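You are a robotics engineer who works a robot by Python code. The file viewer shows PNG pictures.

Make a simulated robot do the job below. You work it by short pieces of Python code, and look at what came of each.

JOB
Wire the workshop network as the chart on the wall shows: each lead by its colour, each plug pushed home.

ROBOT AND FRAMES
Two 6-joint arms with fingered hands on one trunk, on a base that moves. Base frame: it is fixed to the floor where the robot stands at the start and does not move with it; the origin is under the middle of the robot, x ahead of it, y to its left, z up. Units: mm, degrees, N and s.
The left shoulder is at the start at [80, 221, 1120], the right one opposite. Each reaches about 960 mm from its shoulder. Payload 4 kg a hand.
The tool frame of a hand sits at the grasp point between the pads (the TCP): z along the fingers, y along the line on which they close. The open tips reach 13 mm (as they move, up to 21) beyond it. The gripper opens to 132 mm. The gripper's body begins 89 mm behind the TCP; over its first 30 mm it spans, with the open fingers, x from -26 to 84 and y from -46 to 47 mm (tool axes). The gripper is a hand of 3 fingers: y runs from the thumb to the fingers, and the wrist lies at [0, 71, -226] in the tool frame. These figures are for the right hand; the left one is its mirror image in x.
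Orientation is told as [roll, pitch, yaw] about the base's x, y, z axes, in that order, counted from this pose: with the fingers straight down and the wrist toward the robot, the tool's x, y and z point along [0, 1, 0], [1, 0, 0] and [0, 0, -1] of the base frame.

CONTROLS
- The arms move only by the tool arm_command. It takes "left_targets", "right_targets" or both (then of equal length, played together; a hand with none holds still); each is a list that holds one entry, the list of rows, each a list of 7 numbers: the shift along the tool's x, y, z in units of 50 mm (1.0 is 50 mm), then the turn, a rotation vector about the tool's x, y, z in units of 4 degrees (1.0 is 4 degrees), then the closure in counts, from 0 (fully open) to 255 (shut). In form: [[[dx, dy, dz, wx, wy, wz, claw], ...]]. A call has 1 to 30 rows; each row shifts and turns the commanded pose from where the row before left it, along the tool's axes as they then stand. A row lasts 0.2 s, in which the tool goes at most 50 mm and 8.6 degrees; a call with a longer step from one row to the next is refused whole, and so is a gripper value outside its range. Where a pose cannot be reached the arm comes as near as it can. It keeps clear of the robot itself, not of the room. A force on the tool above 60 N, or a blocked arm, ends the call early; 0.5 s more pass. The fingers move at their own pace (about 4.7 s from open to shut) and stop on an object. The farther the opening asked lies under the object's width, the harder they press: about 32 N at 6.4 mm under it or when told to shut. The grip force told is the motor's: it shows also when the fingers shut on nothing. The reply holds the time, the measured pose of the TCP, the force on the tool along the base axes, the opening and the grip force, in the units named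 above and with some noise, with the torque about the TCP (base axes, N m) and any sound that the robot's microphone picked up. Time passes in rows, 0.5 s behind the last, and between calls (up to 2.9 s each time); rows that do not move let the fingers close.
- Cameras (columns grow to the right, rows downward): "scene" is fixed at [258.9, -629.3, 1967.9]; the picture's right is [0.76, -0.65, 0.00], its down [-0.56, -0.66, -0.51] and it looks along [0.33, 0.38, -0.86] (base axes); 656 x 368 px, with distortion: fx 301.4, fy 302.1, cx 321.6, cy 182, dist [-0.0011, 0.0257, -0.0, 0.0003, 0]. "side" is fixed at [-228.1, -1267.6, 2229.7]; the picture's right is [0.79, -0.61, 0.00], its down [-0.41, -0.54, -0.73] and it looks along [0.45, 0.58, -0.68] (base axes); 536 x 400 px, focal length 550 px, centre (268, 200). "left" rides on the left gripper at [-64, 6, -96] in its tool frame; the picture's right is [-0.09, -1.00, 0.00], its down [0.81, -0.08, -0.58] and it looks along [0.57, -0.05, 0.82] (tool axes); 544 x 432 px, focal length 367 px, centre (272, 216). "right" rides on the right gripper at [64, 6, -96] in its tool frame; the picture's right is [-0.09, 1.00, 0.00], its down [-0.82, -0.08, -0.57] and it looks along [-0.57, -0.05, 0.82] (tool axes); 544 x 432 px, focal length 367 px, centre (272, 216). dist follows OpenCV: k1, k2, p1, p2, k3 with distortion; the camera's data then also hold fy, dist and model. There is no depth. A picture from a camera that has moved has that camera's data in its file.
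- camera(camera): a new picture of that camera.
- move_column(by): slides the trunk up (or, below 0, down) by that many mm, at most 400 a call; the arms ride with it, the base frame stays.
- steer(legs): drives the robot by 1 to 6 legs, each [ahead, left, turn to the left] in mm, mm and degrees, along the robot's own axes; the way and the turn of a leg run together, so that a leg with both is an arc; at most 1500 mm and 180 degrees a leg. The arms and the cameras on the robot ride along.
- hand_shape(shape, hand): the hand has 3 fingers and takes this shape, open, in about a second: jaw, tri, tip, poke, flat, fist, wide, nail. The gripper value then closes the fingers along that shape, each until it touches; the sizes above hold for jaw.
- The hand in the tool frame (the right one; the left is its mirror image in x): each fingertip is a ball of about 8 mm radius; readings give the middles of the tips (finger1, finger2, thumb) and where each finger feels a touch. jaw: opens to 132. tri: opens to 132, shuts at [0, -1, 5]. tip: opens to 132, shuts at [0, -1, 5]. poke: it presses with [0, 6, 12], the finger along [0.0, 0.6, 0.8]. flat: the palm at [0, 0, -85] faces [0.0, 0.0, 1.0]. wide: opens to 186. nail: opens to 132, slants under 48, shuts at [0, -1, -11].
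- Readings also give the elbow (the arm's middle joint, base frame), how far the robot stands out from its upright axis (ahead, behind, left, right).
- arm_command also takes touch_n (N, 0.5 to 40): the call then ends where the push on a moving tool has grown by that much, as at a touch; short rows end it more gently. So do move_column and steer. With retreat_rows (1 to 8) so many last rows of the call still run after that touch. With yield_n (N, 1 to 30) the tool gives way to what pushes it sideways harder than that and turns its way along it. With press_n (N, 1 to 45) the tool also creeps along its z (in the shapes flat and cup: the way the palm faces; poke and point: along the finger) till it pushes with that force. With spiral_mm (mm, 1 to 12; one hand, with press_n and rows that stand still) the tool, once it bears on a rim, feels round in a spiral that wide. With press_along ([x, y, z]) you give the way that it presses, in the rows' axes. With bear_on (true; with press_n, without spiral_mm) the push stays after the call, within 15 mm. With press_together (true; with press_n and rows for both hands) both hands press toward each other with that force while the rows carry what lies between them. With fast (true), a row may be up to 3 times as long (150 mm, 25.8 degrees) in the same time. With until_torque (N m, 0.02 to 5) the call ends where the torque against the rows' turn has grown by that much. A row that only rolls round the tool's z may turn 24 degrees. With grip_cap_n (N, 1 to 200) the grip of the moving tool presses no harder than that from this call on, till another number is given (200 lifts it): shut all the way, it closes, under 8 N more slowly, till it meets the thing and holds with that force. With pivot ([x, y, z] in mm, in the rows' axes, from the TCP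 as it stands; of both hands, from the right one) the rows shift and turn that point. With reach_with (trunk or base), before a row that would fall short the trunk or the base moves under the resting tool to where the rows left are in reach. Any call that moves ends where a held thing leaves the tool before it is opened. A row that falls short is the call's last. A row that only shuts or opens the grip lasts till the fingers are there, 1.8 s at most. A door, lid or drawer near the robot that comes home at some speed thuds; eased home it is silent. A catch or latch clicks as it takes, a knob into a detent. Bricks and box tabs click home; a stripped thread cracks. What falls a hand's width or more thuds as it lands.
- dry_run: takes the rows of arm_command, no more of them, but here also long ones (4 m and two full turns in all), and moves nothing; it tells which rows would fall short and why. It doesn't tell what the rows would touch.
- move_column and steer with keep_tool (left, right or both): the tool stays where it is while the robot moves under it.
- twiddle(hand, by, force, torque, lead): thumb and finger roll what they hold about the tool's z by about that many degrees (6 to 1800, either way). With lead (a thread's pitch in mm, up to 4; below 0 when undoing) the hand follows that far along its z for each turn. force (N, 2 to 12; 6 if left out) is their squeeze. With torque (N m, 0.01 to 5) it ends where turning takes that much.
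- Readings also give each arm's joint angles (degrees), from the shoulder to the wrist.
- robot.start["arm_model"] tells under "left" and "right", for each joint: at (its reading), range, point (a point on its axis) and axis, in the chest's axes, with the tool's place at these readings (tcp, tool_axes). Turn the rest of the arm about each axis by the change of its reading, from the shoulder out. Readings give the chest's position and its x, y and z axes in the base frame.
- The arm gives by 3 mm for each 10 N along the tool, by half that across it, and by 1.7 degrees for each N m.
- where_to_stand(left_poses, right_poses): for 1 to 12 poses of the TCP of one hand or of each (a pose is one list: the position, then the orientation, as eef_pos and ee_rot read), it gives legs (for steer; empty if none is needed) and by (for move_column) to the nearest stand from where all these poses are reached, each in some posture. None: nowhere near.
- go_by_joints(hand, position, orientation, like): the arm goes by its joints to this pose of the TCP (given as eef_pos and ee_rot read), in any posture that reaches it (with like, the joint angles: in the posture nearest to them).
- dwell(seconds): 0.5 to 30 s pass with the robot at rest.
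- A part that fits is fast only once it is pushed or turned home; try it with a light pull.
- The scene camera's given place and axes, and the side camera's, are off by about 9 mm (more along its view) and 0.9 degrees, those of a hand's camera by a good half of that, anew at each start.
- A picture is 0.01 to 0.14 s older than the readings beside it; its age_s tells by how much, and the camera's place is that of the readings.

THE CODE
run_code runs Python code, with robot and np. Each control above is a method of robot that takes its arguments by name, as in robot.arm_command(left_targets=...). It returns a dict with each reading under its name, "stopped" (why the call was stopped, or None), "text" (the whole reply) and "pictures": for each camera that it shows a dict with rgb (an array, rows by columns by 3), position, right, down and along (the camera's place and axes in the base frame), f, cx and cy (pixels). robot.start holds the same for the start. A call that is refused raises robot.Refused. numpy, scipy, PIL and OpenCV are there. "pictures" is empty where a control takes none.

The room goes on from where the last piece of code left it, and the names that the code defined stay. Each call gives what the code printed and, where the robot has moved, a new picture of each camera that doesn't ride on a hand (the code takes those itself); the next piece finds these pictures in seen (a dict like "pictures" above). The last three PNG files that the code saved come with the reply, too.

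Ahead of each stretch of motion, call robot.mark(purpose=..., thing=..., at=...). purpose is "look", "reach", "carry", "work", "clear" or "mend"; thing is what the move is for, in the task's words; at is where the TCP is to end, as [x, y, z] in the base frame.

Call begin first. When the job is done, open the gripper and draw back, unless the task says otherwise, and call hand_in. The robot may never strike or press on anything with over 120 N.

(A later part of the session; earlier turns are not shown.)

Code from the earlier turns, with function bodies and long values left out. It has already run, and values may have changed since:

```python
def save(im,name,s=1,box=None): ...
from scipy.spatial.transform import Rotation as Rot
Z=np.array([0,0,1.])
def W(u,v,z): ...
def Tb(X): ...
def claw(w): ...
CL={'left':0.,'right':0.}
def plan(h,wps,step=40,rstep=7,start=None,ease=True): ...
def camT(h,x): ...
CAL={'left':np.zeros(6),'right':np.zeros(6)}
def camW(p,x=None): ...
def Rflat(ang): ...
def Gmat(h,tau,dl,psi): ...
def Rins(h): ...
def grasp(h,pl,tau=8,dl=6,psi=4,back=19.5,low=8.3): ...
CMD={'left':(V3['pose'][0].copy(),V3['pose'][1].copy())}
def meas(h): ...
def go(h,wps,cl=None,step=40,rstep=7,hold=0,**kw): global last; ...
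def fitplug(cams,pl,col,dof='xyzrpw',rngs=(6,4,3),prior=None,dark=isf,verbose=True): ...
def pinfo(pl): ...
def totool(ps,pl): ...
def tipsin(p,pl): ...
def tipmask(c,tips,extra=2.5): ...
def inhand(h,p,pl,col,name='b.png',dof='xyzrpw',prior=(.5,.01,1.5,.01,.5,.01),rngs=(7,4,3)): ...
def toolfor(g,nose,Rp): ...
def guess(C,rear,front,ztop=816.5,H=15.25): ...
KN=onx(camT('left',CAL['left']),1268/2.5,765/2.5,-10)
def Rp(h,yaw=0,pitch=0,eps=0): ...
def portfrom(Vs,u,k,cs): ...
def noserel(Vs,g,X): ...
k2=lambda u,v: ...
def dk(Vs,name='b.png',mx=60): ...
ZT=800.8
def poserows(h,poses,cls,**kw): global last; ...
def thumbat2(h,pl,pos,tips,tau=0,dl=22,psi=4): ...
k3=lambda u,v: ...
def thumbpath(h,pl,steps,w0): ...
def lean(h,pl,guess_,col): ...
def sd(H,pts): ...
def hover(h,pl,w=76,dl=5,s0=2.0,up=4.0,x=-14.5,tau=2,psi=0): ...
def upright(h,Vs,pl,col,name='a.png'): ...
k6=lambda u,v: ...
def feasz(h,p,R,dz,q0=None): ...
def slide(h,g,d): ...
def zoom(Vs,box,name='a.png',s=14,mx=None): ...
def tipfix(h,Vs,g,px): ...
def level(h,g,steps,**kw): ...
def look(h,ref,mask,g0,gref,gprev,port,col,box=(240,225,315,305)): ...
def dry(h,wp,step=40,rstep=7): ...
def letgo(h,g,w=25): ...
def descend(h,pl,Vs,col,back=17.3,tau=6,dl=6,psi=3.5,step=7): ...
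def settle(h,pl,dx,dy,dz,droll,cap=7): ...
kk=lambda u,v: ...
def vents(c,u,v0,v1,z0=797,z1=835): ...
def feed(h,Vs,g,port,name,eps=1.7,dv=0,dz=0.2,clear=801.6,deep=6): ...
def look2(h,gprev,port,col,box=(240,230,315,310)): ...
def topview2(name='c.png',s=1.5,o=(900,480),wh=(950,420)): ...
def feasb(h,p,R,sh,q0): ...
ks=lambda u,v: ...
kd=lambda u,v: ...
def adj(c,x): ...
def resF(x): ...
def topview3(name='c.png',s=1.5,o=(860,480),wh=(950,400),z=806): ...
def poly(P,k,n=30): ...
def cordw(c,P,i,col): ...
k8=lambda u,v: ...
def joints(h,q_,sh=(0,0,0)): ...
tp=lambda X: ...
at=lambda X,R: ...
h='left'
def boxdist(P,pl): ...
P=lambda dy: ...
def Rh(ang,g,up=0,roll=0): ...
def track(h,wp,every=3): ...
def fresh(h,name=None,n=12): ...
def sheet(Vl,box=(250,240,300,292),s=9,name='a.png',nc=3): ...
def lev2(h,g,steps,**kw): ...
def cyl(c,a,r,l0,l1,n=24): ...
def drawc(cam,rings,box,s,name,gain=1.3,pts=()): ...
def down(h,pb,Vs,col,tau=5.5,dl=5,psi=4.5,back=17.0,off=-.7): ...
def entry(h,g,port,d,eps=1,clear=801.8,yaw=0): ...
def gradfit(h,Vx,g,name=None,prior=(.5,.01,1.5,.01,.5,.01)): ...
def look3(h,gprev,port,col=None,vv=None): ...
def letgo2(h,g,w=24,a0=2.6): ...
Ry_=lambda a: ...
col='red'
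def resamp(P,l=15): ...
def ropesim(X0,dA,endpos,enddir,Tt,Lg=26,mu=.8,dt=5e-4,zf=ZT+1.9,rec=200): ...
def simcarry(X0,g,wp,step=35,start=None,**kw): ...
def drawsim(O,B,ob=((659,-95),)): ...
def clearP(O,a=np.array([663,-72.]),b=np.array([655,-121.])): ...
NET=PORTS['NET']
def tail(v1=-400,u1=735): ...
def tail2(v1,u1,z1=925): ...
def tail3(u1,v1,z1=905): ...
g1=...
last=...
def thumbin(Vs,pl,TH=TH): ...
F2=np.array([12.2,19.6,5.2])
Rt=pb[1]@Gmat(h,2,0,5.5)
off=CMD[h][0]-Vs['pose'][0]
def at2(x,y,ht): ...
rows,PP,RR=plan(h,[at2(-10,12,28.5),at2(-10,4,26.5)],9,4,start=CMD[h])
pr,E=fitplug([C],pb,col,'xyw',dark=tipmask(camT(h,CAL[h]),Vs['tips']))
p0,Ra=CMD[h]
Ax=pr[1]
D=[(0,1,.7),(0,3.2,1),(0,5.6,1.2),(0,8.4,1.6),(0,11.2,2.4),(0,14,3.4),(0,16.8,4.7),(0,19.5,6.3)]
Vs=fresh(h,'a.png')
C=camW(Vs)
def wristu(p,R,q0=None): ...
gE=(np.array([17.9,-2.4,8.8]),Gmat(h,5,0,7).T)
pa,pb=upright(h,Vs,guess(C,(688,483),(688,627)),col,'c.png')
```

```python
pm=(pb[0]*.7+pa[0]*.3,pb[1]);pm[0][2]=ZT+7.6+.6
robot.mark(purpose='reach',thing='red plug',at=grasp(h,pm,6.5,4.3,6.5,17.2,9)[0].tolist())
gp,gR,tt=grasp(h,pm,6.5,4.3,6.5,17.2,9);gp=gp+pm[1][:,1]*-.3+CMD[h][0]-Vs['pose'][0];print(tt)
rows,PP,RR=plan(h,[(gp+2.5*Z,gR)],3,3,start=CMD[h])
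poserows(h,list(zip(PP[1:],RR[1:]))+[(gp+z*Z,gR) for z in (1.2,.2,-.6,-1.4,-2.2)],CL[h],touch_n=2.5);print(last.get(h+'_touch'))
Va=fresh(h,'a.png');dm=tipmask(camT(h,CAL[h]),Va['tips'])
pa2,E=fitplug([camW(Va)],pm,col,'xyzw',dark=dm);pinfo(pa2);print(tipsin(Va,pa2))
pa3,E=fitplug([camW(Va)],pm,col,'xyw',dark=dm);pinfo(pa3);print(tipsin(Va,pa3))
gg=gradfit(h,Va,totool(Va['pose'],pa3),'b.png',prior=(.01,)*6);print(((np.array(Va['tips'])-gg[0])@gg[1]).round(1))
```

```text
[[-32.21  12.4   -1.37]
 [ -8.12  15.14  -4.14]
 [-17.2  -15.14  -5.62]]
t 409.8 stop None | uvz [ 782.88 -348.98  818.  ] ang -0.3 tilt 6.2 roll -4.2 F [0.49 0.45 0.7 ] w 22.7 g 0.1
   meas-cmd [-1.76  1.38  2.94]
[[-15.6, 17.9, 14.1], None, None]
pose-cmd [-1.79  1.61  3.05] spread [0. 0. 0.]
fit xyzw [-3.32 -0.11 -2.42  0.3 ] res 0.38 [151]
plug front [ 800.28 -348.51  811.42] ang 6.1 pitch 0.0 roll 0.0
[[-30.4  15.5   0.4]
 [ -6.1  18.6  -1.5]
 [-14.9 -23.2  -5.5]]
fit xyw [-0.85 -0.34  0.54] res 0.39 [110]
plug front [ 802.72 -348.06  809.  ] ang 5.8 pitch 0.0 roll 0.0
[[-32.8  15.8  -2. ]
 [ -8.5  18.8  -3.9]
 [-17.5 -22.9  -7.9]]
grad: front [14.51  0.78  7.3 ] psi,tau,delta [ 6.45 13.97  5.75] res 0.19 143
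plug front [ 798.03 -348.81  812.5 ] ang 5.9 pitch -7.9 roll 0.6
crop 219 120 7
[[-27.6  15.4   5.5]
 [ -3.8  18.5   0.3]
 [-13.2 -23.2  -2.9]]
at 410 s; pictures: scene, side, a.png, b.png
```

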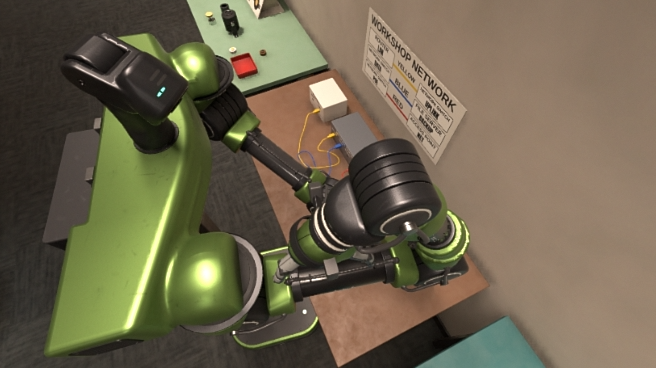

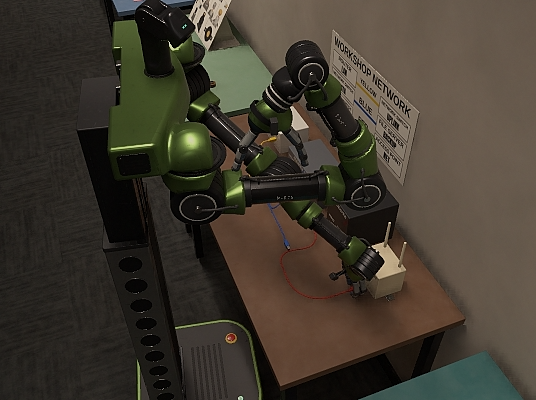

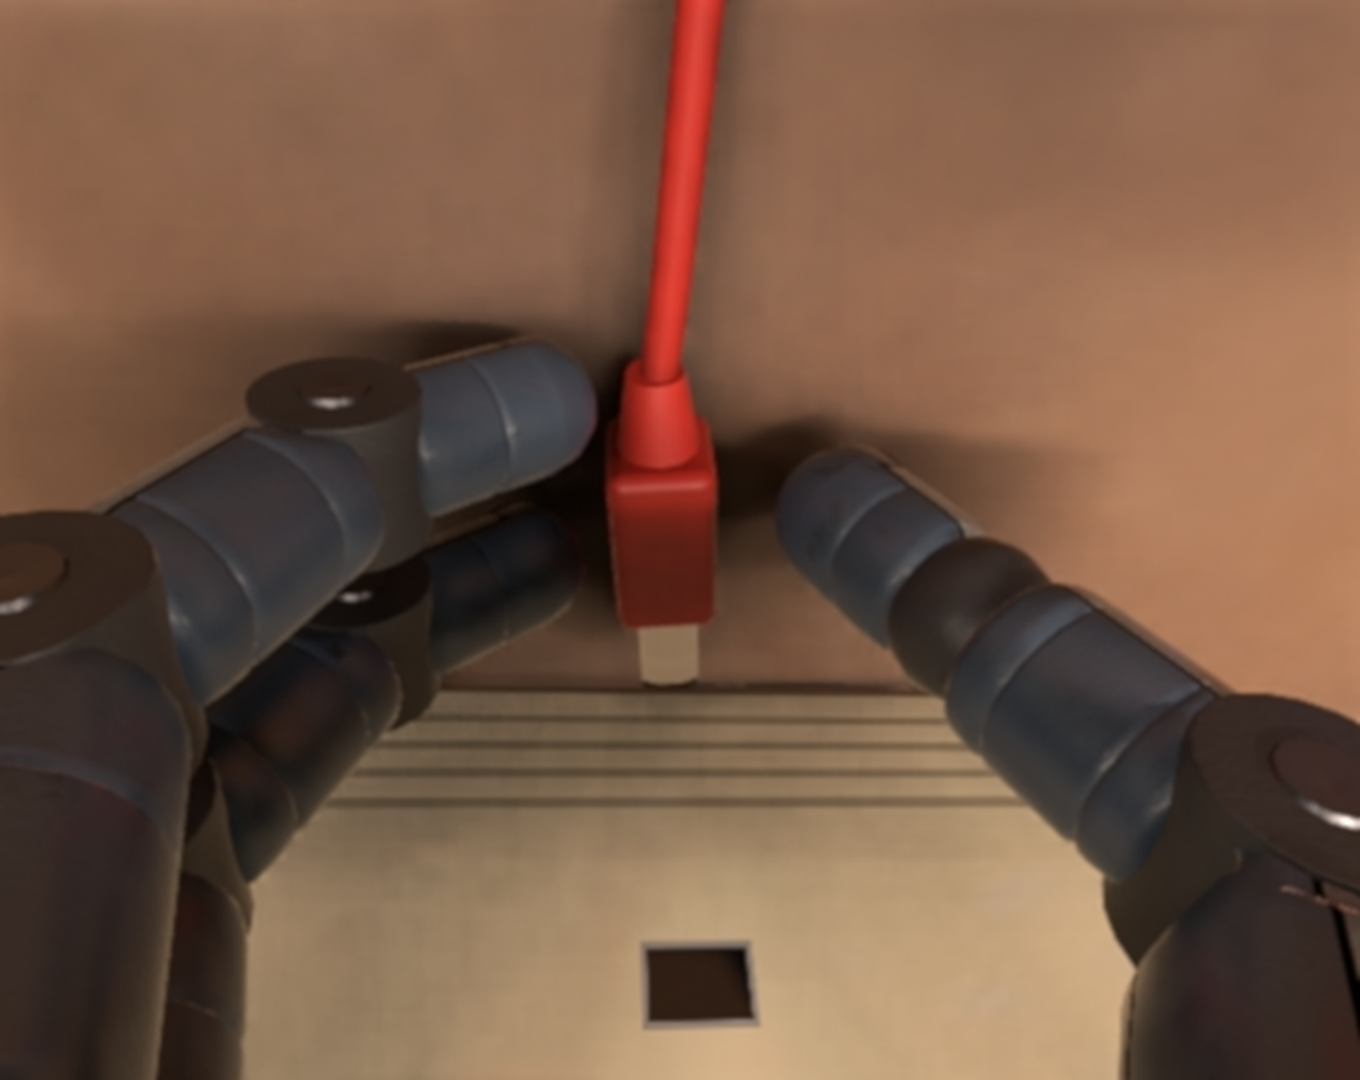

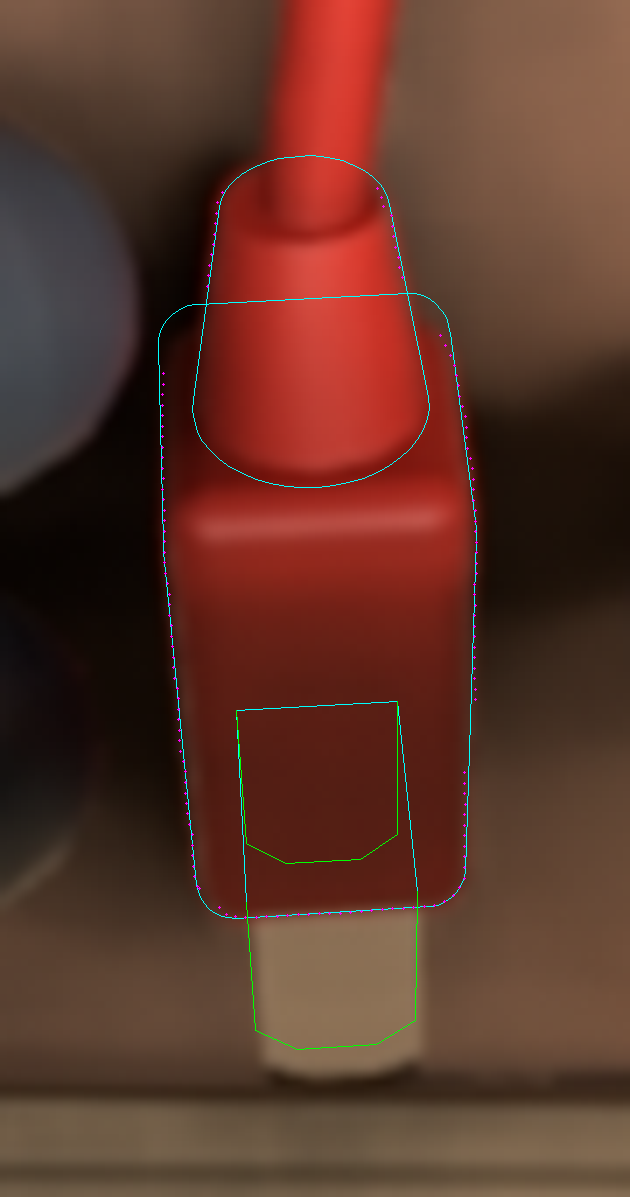

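```python
Va=settle(h,pa3,0,1.5,-1.0,-1.7,cap=5)
gR2=inhand(h,Va,(np.array([17.9,-2.3,9.3]),Gmat(h,6.2,2,7).T),col,prior=(.5,.01,3,.01,2,.01));save(Va['rgb'],'a.png',2)
def pathcheck(wp,step=30):
    rows,PP,RR=plan(h,wp,step,7,start=CMD[h]);q0=list(last[h+'_joint angles'])
    for p,R in zip(PP,RR):
        r_=wristu(p,R,q0);q0=list(r_[0]);print(Tb(p).round(0),'kn %.0f'%((p+R@KN)[2]-9.4),*r_)
g=gR2;NET=np.array([830.6,-343.0,849.65])
pit,pE,RE=entry(h,g,NET+[0,0,2.5],-9,eps=1.5,clear=804,yaw=3);print(pit)
p0,Ra=CMD[h]
wp=[(p0+W(-3,1,14),Rh(6,g,0,-4)),(W(777,-341,858),Rh(5,g,-2,-45)),(pE,RE)]
pathcheck(wp)
```

```text
t 411.8 stop None | uvz [ 782.5  -349.82  819.5 ] ang -0.1 tilt 6.5 roll -2.3 F [ 0.08 -0.29  0.8 ] w 6.6 g 4.8
   meas-cmd [-2.65  2.19  3.35]
[[-11.7, 13.4, 4.1], [11.6, 13.3, 5.0], [0.7, -12.4, 3.5]] [[-11.4, 6.8, 7.3], [11.2, 6.6, 4.6], [1.2, -5.4, 5.7]]
fit xyzrpw [ 2.75  1.13  3.13  3.18 -0.17  0.67] res 0.21 [73]
in hand: front [20.42 -1.25 12.73] psi,tau,delta [ 5.98  6.72 -1.16] 
tips in plug frame [[-34.3, 11.0, -5.1], [-11.1, 13.3, -6.9], [-19.3, -13.4, -6.6]]
crop 224 123 7
12.75
[ 785. -351.  816.] kn 851 [-43.  52.   0.  14. -28. -99. -30.] 0.0 [ 759. -433. 1037.] [-0.82 -0.37 -0.43] 816.6
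[ 783. -351.  823.] kn 855 [ -42.   41.    0.   37.  -28. -106.  -35.] 0.0 [ 756. -419. 1048.] [-0.76 -0.46 -0.46] 812.7
[ 781. -350.  832.] kn 859 [ -41.   34.    0.   52.  -26. -108.  -39.] 0.0 [ 753. -393. 1063.] [-0.72 -0.53 -0.44] 808.0
[ 780. -349.  840.] kn 859 [ -39.   28.    0.   64.  -22. -107.  -41.] 0.0 [ 749. -361. 1074.] [-0.7  -0.61 -0.38] 803.7
[ 779. -347.  846.] kn 859 [ -37.   23.    0.   73.  -18. -104.  -42.] 0.0 [ 746. -329. 1080.] [-0.68 -0.66 -0.31] 799.9
[ 778. -345.  852.] kn 856 [ -35.   19.    0.   79.  -13. -100.  -42.] 0.0 [ 743. -297. 1081.] [-0.67 -0.7  -0.22] 797.0
[ 777. -343.  856.] kn 852 [-33.  15.   0.  84.  -8. -96. -43.] 0.0 [ 741. -266. 1077.] [-0.67 -0.73 -0.14] 795.0
[ 777. -341.  858.] kn 846 [-30.  12.   0.  87.  -2. -90. -45.] 0.0 [ 741. -237. 1067.] [-0.65 -0.76 -0.04] 793.8
[ 777. -340.  858.] kn 839 [-27.   9.   0.  88.   4. -84. -47.] 0.0 [ 742. -210. 1053.] [-0.62 -0.79  0.07] 793.8
[ 778. -339.  858.] kn 831 [-24.   7.   0.  87.  11. -78. -49.] 0.0 [ 744. -185. 1035.] [-0.57 -0.8   0.19] 794.4
[ 779. -338.  859.] kn 824 [-22.   6.   0.  85.  19. -73. -53.] 0.0 [ 747. -163. 1015.] [-0.51 -0.79  0.32] 795.3
[ 781. -337.  859.] kn 817 [-19.   5.   0.  82.  27. -68. -57.] 0.0 [ 750. -144.  992.] [-0.42 -0.79  0.45] 794.8
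[ 783. -336.  859.] kn 811 [-17.   5.   0.  78.  37. -64. -63.] 0.0 [ 754. -127.  968.] [-0.31 -0.74  0.6 ] 793.2
[ 786. -335.  859.] kn 806 [-16.   6.   0.  74.  45. -61. -68.] 0.0 [ 757. -116.  946.] [-0.21 -0.69  0.69] 793.6
[ 787. -334.  859.] kn 804 [-15.   6.   0.  71.  50. -60. -72.] 0.0 [ 758. -112.  934.] [-0.12 -0.66  0.74] 793.2
at 412 s; pictures: scene, side, b.png, a.png
```

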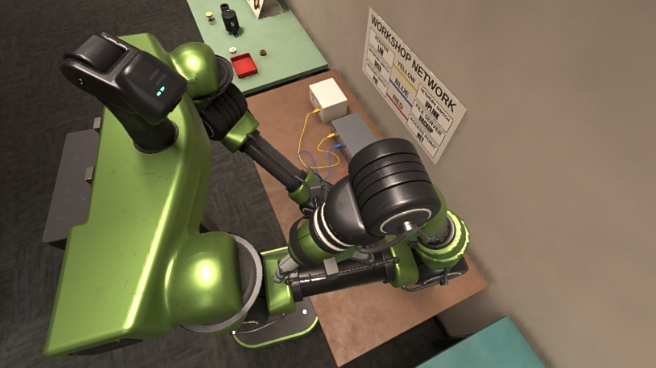

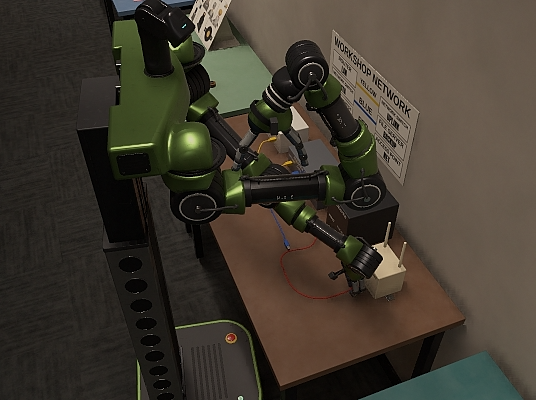

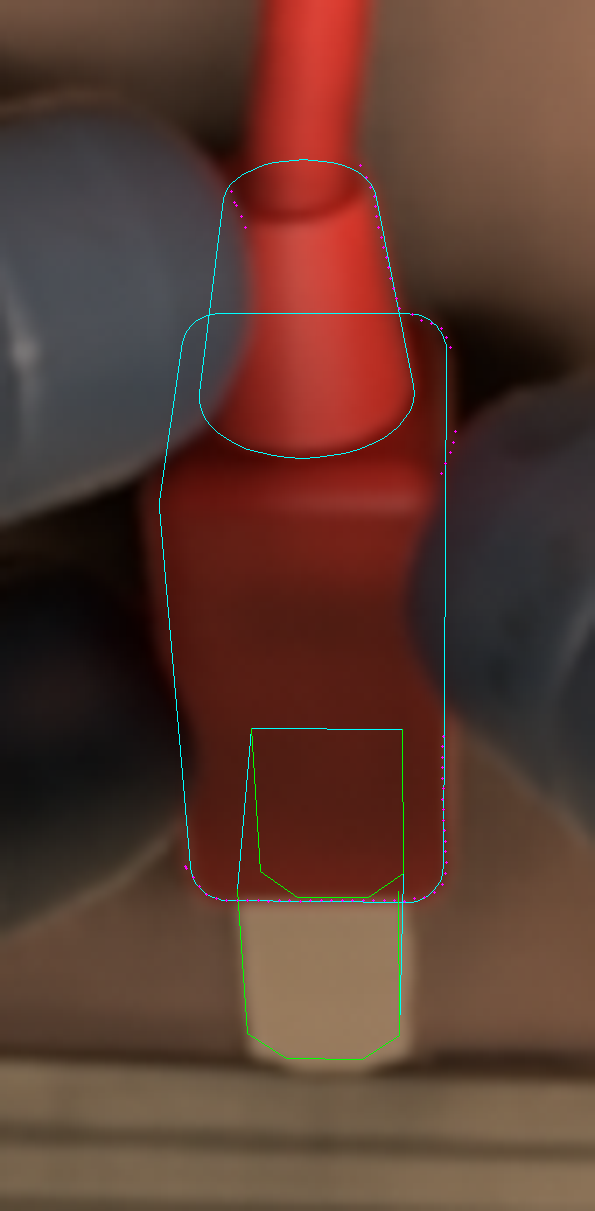

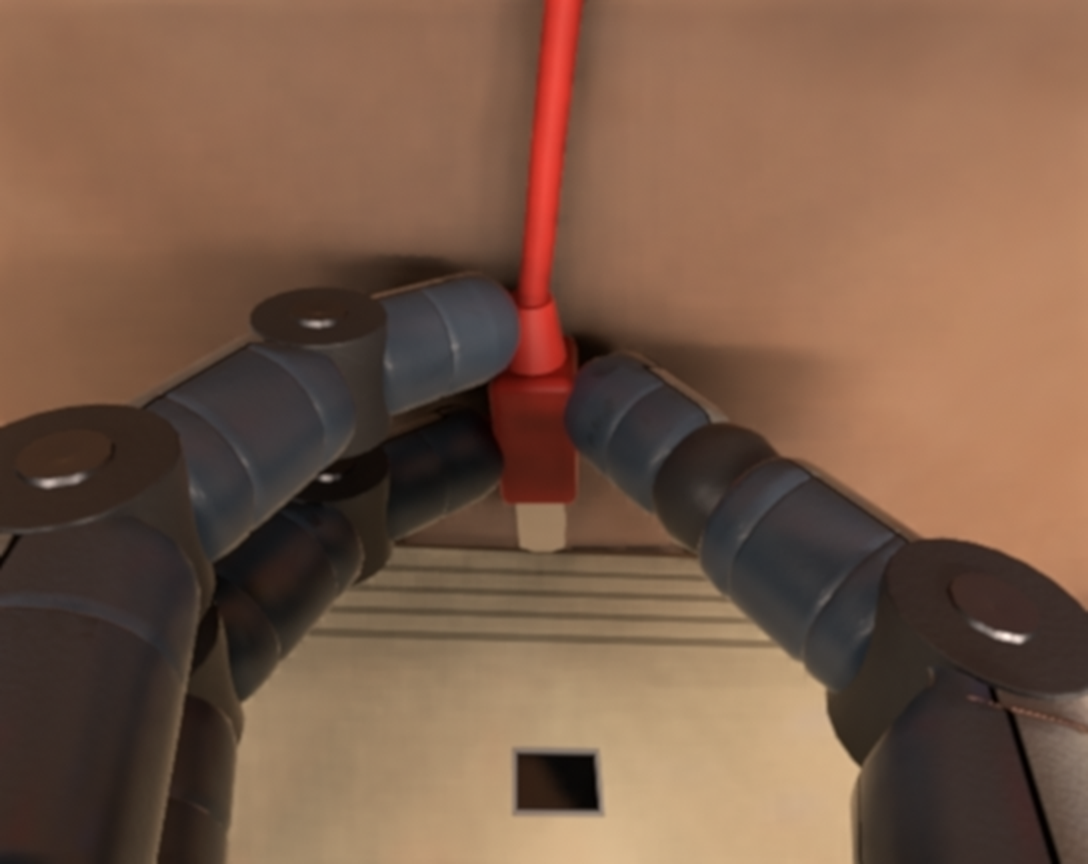

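```python
p0,Ra=CMD[h];b_=Tb(p0);P=lambda du,dv,z:(W(b_[0]+du,b_[1]+dv,z),Ra)
poserows(h,[P(-4,4,820.5),P(-8,10,820.5),P(-8.5,11,819),P(-8.5,11,817.5),P(-8.5,11,816.3),P(-8.5,11,815.8)],255,grip_cap_n=2.5);print(last[h+'_fingertips'],last.get(h+'_touch'))
Va=fresh(h);save(Va['rgb'],'a.png',2)
gR2=inhand(h,Va,(np.array([17.9,-2.3,9.3]),Gmat(h,6.2,2,7).T),col,prior=(.5,.01,3,.01,2,.01))
```

```text
t 413.4 stop None | uvz [ 771.99 -338.28  819.  ] ang -0.1 tilt 6.5 roll -2.3 F [-0.12  0.07  0.  ] w 8.3 g 3.0
   meas-cmd [-2.68  3.01  3.48]
[[-11.7, 13.4, 4.1], [11.9, 13.1, 6.4], [0.7, -12.4, 3.5]] [[-11.3, 5.9, 8.1], [10.8, 6.5, 5.2], [0.9, -4.8, 4.6]]
pose-cmd [-1.1   3.85  3.76] spread [0. 0. 0.]
fit xyzrpw [-0.21  0.73  0.22  5.37 -2.09 -0.69] res 0.26 [79]
in hand: front [17.68 -1.7   9.95] psi,tau,delta [ 7.02  8.93 -3.12] 
tips in plug frame [[-31.6, 11.0, -2.0], [-8.1, 13.7, -3.4], [-16.2, -13.1, -3.1]]
crop 223 120 7
at 413 s; pictures: scene, side, a.png, b.png
```

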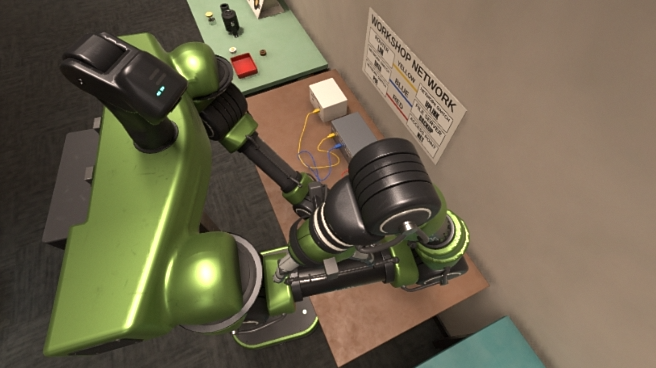

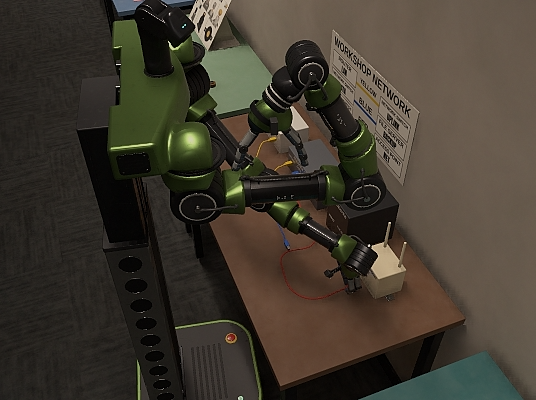

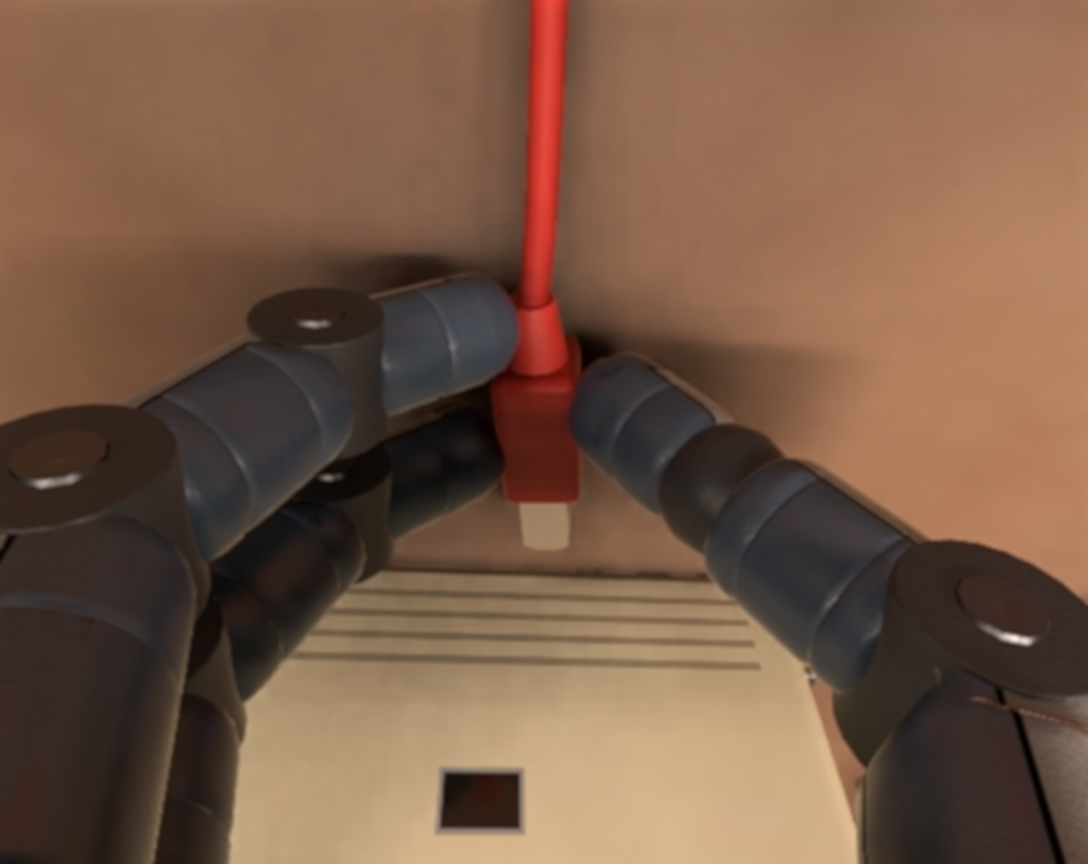

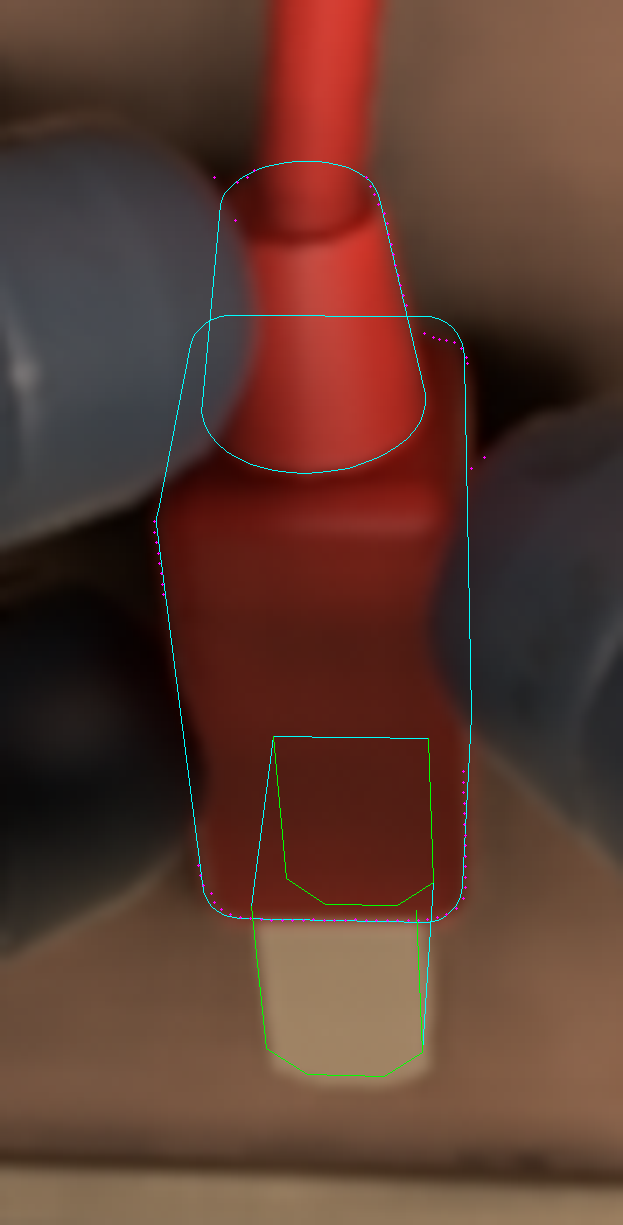

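```python
CMD[h]=((Va['pose'][0]+meas(h)[0])/2,meas(h)[1]);p0,Ra=CMD[h]
Rn=Rflat(6.5)@Gmat(h,5.5,4.6,6.5)
poserows(h,[(p0,Ra),(p0,Ra),(p0+W(0,-.3,-1),Rn),(p0+W(0,-.5,-1.9),Rn),(p0+W(0,-.5,-2.3),Rn)],claw(17));print(last[h+'_fingertips'],last.get(h+'_touch'));print([l for l in last['text'].split('\n') if 'short' in l])
Va=fresh(h,'a.png');dm=tipmask(camT(h,CAL[h]),Va['tips']);pm=(W(794,-337.5,808.6),Rflat(6.5))
pa3,E=fitplug([camW(Va)],pm,col,'xyw',dark=dm,rngs=(9,6,4,3));pinfo(pa3);print(tipsin(Va,pa3))
```

```text
t 415.6 stop None | uvz [ 773.37 -339.45  816.4 ] ang 0.3 tilt 5.6 roll -4.4 F [-0.07 -0.12  2.1 ] w 16.0 g 0.0
   meas-cmd [-0.63 -1.61 -0.46]
[[-11.4, 15.4, 5.2], [11.7, 16.5, 5.0], [-0.6, -18.3, 5.1]] [[-16.8, 14.7, 14.2], None, None]
[]
pose-cmd [-0.27 -1.28 -0.21] spread [0. 0. 0.]
fit xyw [ 0.96 -1.4  -2.56] res 0.75 [120]
plug front [ 794.72 -335.43  808.6 ] ang 9.1 pitch 0.0 roll 0.0
[[-33.8  13.2  -0.8]
 [-11.2  17.8  -3.2]
 [-18.3 -18.4  -4.6]]
at 416 s; pictures: scene, side, a.png
```

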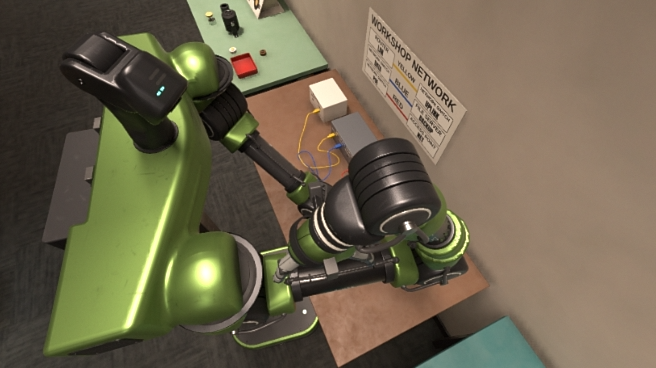

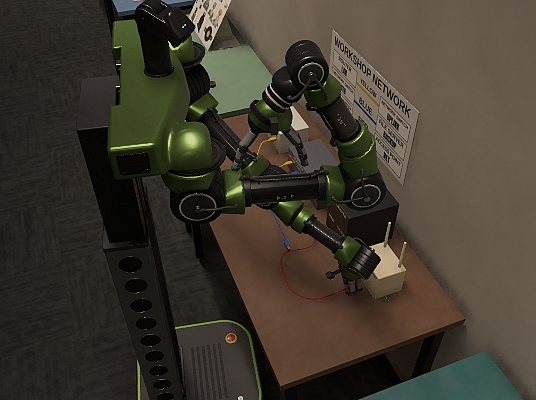

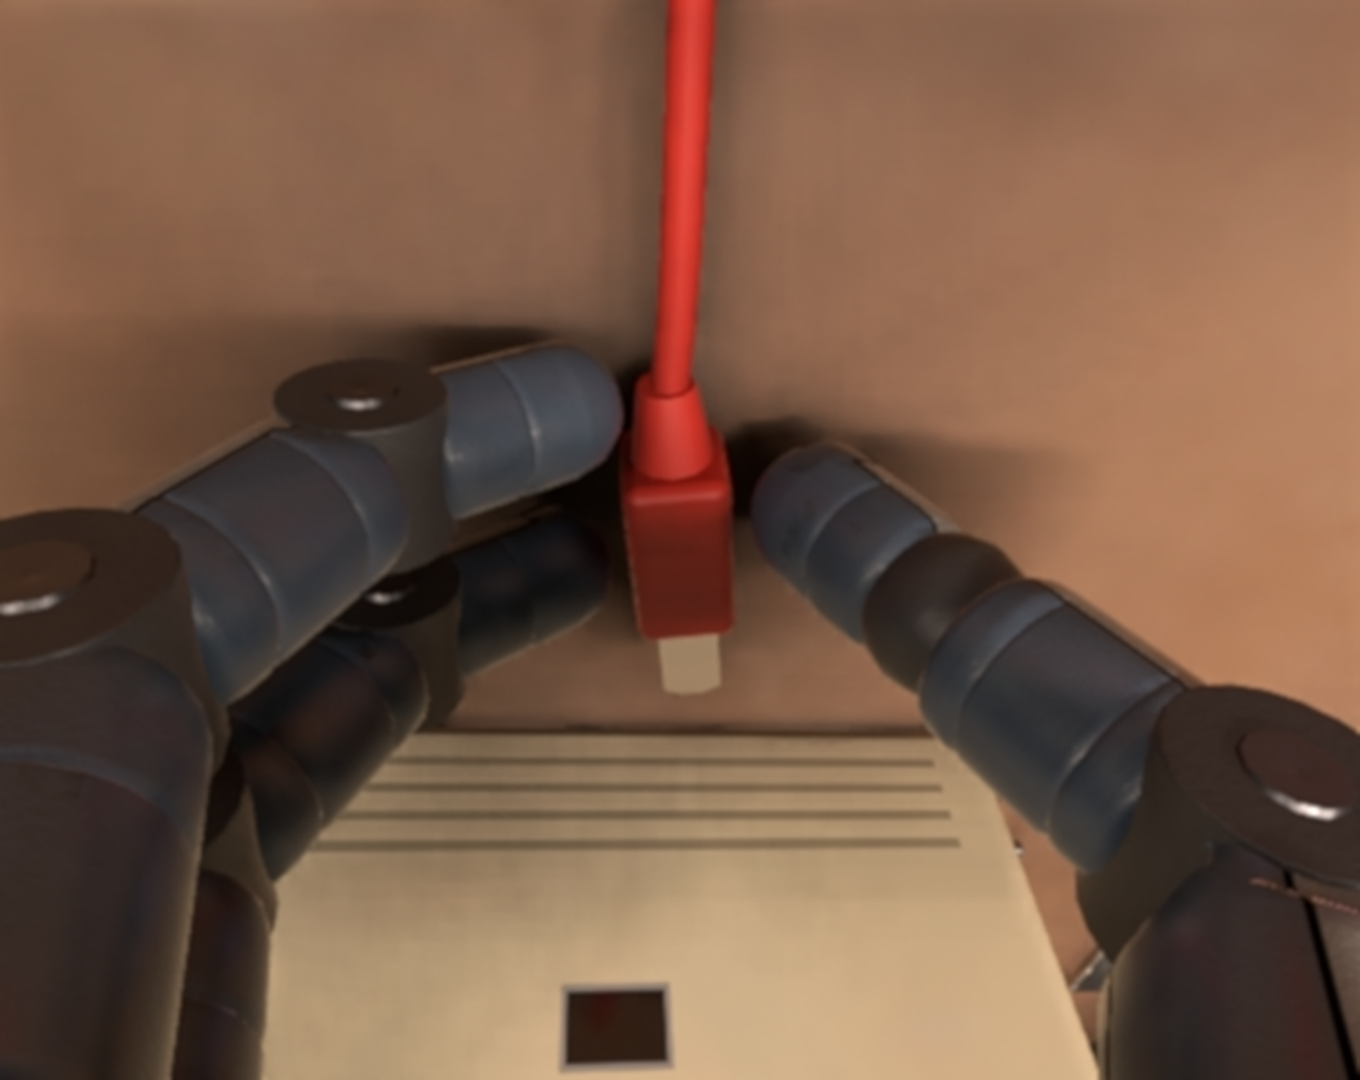

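```python
Va=settle(h,pa3,1.1,0.3,-0.2,0,cap=5)
gR2=inhand(h,Va,(np.array([17.9,-2.3,9.5]),Gmat(h,5.8,2,7).T),col,prior=(.5,.01,8,.01,4,.01))
g=(np.array([18.2,-2.3,9.5]),Gmat(h,5.5,0.5,7).T)
pit,pE,RE=entry(h,g,NET+[0,0,2.5],-9,eps=1.5,clear=804.5,yaw=3);print(pit)
p0,Ra=CMD[h]
wp=[(p0+W(-1,1,14),Rh(6,g,0,-2)),(W(776,-338,858),Rh(5,g,-2,-45)),(pE,RE)]
print(wristu(pE,RE))
if last[h+'_width']>5 and dry(h,wp,30):
    robot.mark(purpose='carry',thing='red plug to ACCESS POINT NET',at=pE.tolist())
    go(h,wp,step=30);print([l for l in last['text'].split('\n') if 'lean' in l or 'short' in l]);Vs,g1=look3(h,g,NET)
```

```text
t 417.1 stop None | uvz [ 774.18 -340.46  817.6 ] ang 0.3 tilt 5.6 roll -4.4 F [ 1.09 -1.25  2.2 ] w 9.6 g 4.9
   meas-cmd [-0.53 -1.72 -0.09]
[[-11.6, 12.1, 4.6], [11.9, 12.8, 4.8], [-0.6, -13.1, 4.2]] [[-14.0, 8.0, 9.1], [11.2, 6.4, 4.9], [0.1, -4.7, 3.3]]
fit xyzrpw [ 1.15  1.11  0.01 -0.43 -0.04  2.32] res 0.11 [75]
in hand: front [19.23 -0.81  9.6 ] psi,tau,delta [4.72 5.8  2.43] 
tips in plug frame [[-32.1, 10.5, -1.3], [-8.8, 13.1, -3.5], [-19.3, -13.7, -3.9]]
crop 226 123 7
11.0
(array([-15.,   7.,   0.,  71.,  48., -60., -73.]), np.float64(0.0), array([ 763., -116.,  939.]), array([-0.15, -0.67,  0.73]), np.float64(798.7))
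14 every row is in reach
t 420.6 stop None | uvz [ 786.4  -338.08  858.4 ] ang 8.4 tilt -3.7 roll 85.6 F [-0.26 -0.18 -0.3 ] w 9.4 g 5.4
   meas-cmd [-2.05 -0.32 -0.86] [-0.05 -0.06  0.1 ]
[]
pose-cmd [-0.7   0.48 -1.61] spread [0. 0. 0.]
grad: front [19.23 -1.12  9.91] psi,tau,delta [ 4.77  7.36 -0.32] res 0.08 76
plug front [ 809.43 -343.43  854.11] ang 1.3 pitch -8.9 roll 87.9
crop 225 124 7
plug front [ 809.43 -343.43  854.11] ang 1.3 pitch -8.9 roll 87.9
nose-port [-8.33 -0.14  2.44]
[800.6 806.7 811.7 816.7 821.9] handroll 87.7 knuckle 802.9 [[-32.3, 10.5, -1.4], [-9.1, 13.2, -4.2], [-20.0, -12.4, -3.6]]
at 421 s; pictures: scene, side, b.png, a.png, c.png
```

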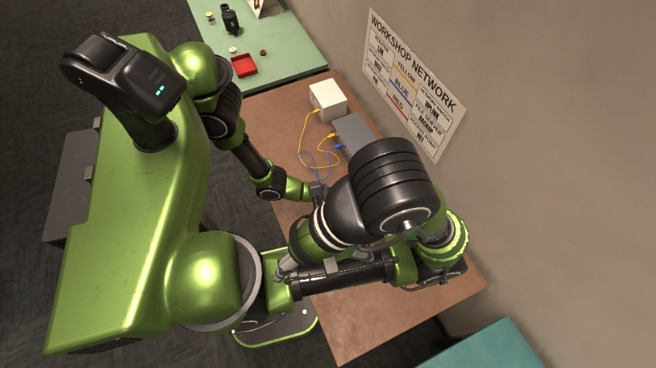

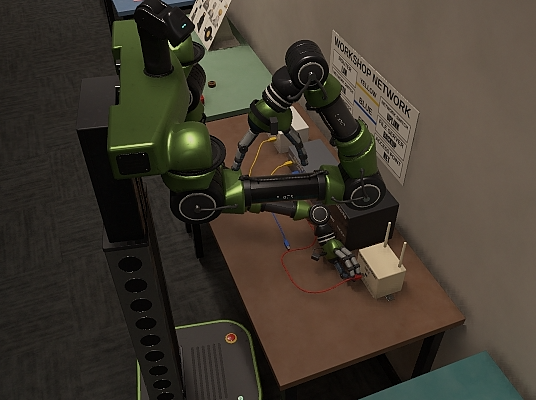

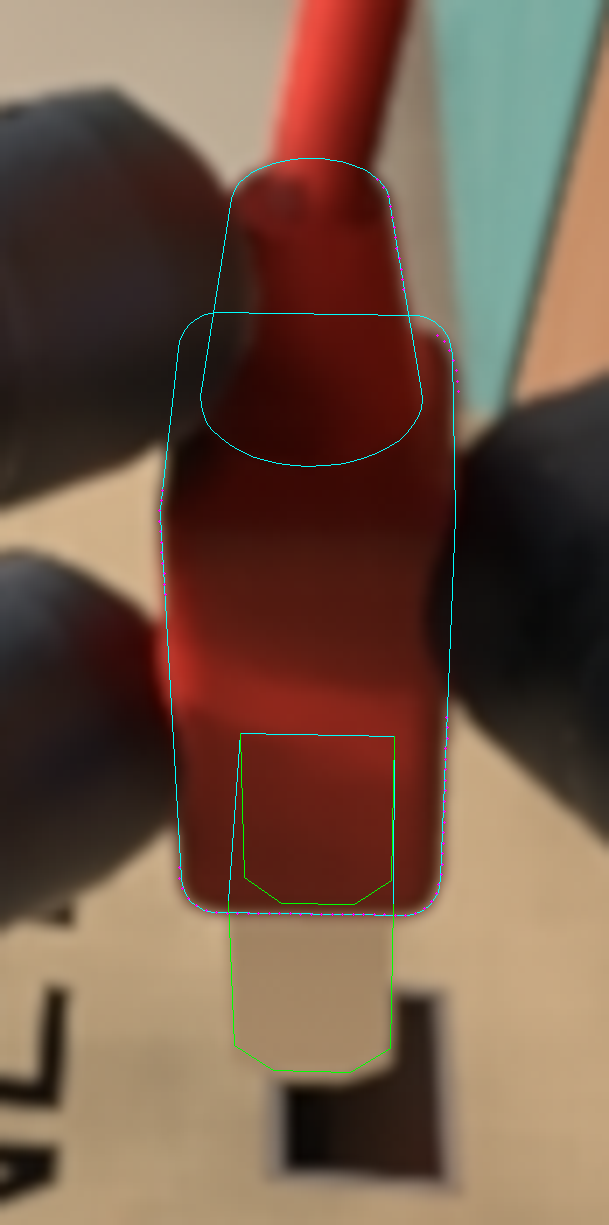

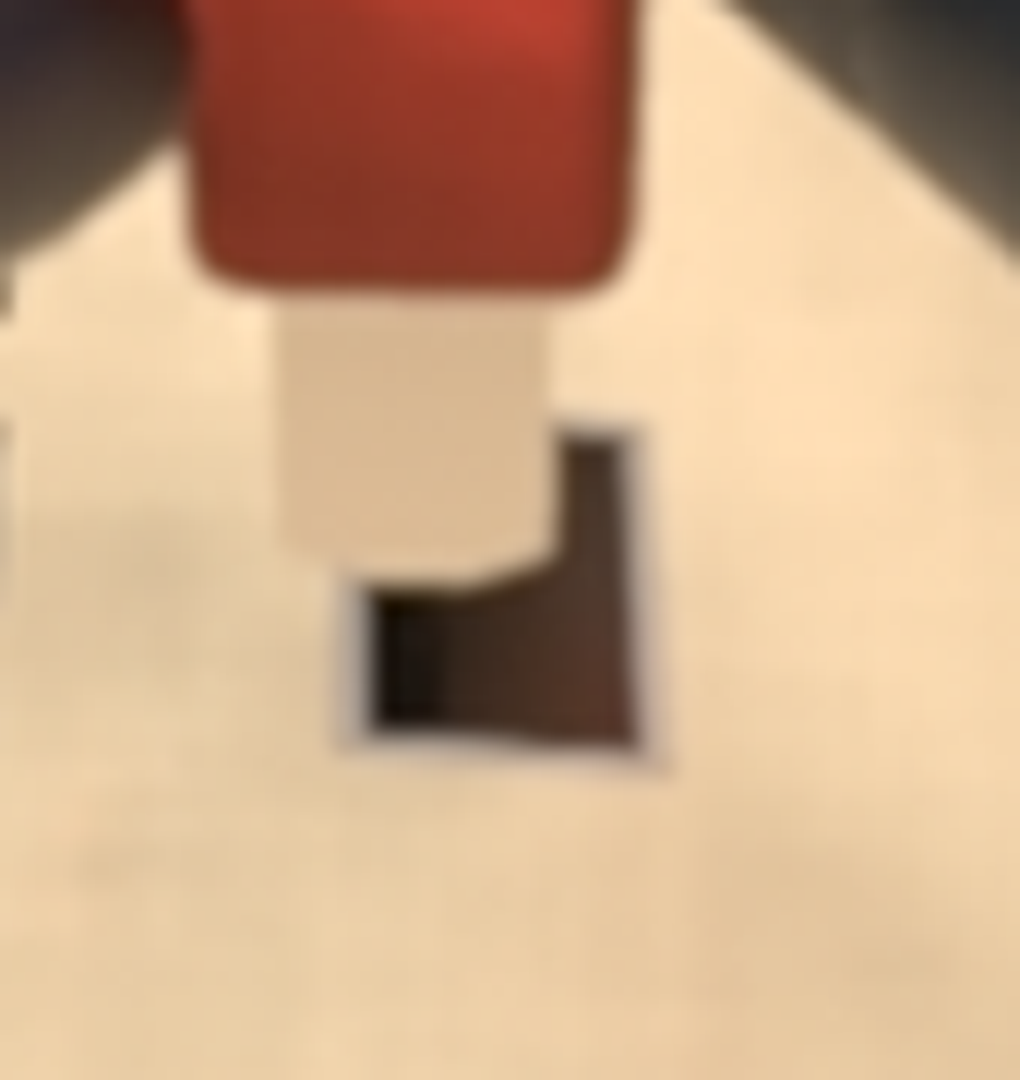

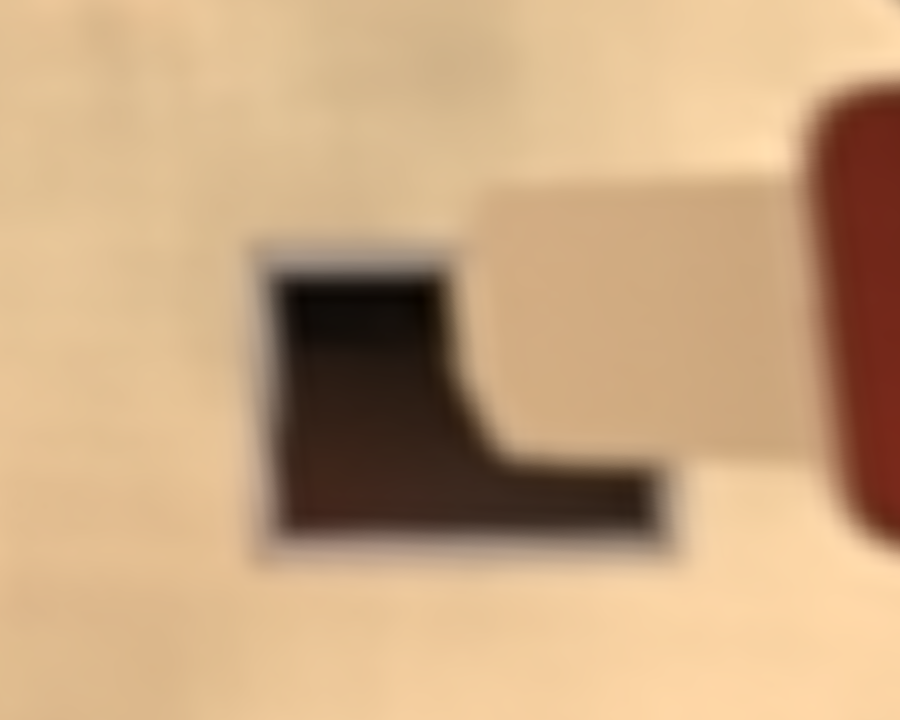

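```python
robot.mark(purpose='work',thing='red plug into ACCESS POINT NET',at=(CMD[h][0]+W(22,0,-8)).tolist())
lev2(h,g1,[(2,0,-.8,-2.6,-.3),(4.3,0,-2.4,-4.8,-1.0),(6.2,0,-3.7,-5.8,-1.7)],grip_cap_n=5)
Vs,g2=look3(h,g1,NET);print(wristu(*Vs['pose']))
```

```text
t 422.4 stop None | uvz [ 795.24 -338.44  856.8 ] ang 8.5 tilt -9.8 roll 80.1 F [ 0.55  0.26 -0.9 ] w 9.4 g 5.2
   meas-cmd [-0.82 -0.89 -1.07]
[[-11.6, 12.1, 4.6], [11.9, 12.8, 4.8], [-1.1, -11.8, 3.6]] [[-10.1, 6.2, 6.6], [10.9, 7.6, 4.7], [0.9, -5.6, 4.0]] [-0.    0.01  0.  ]
['stops so far: 1']
pose-cmd [-0.32 -0.33 -1.21] spread [0. 0. 0.]
grad: front [19.14 -1.11  9.84] psi,tau,delta [ 4.77  7.48 -0.41] res 0.06 72
plug front [ 816.16 -344.17  851.94] ang 1.2 pitch -14.6 roll 89.3
crop 225 124 7
plug front [ 816.16 -344.17  851.94] ang 1.2 pitch -14.6 roll 89.3
nose-port [-1.86 -0.9  -0.98]
[801.4 808.3 813.3 818.3 823.4] handroll 88.4 knuckle 802.5 [[-32.2, 10.5, -1.3], [-9.0, 13.2, -4.2], [-19.9, -12.4, -3.5]]
(array([-14.,   9.,   0.,  67.,  51., -62., -71.]), np.float64(0.0), array([ 775., -114.,  933.]), array([-0.09, -0.65,  0.75]), np.float64(809.4))
at 422 s; pictures: scene, side, b.png, a.png, c.png
```

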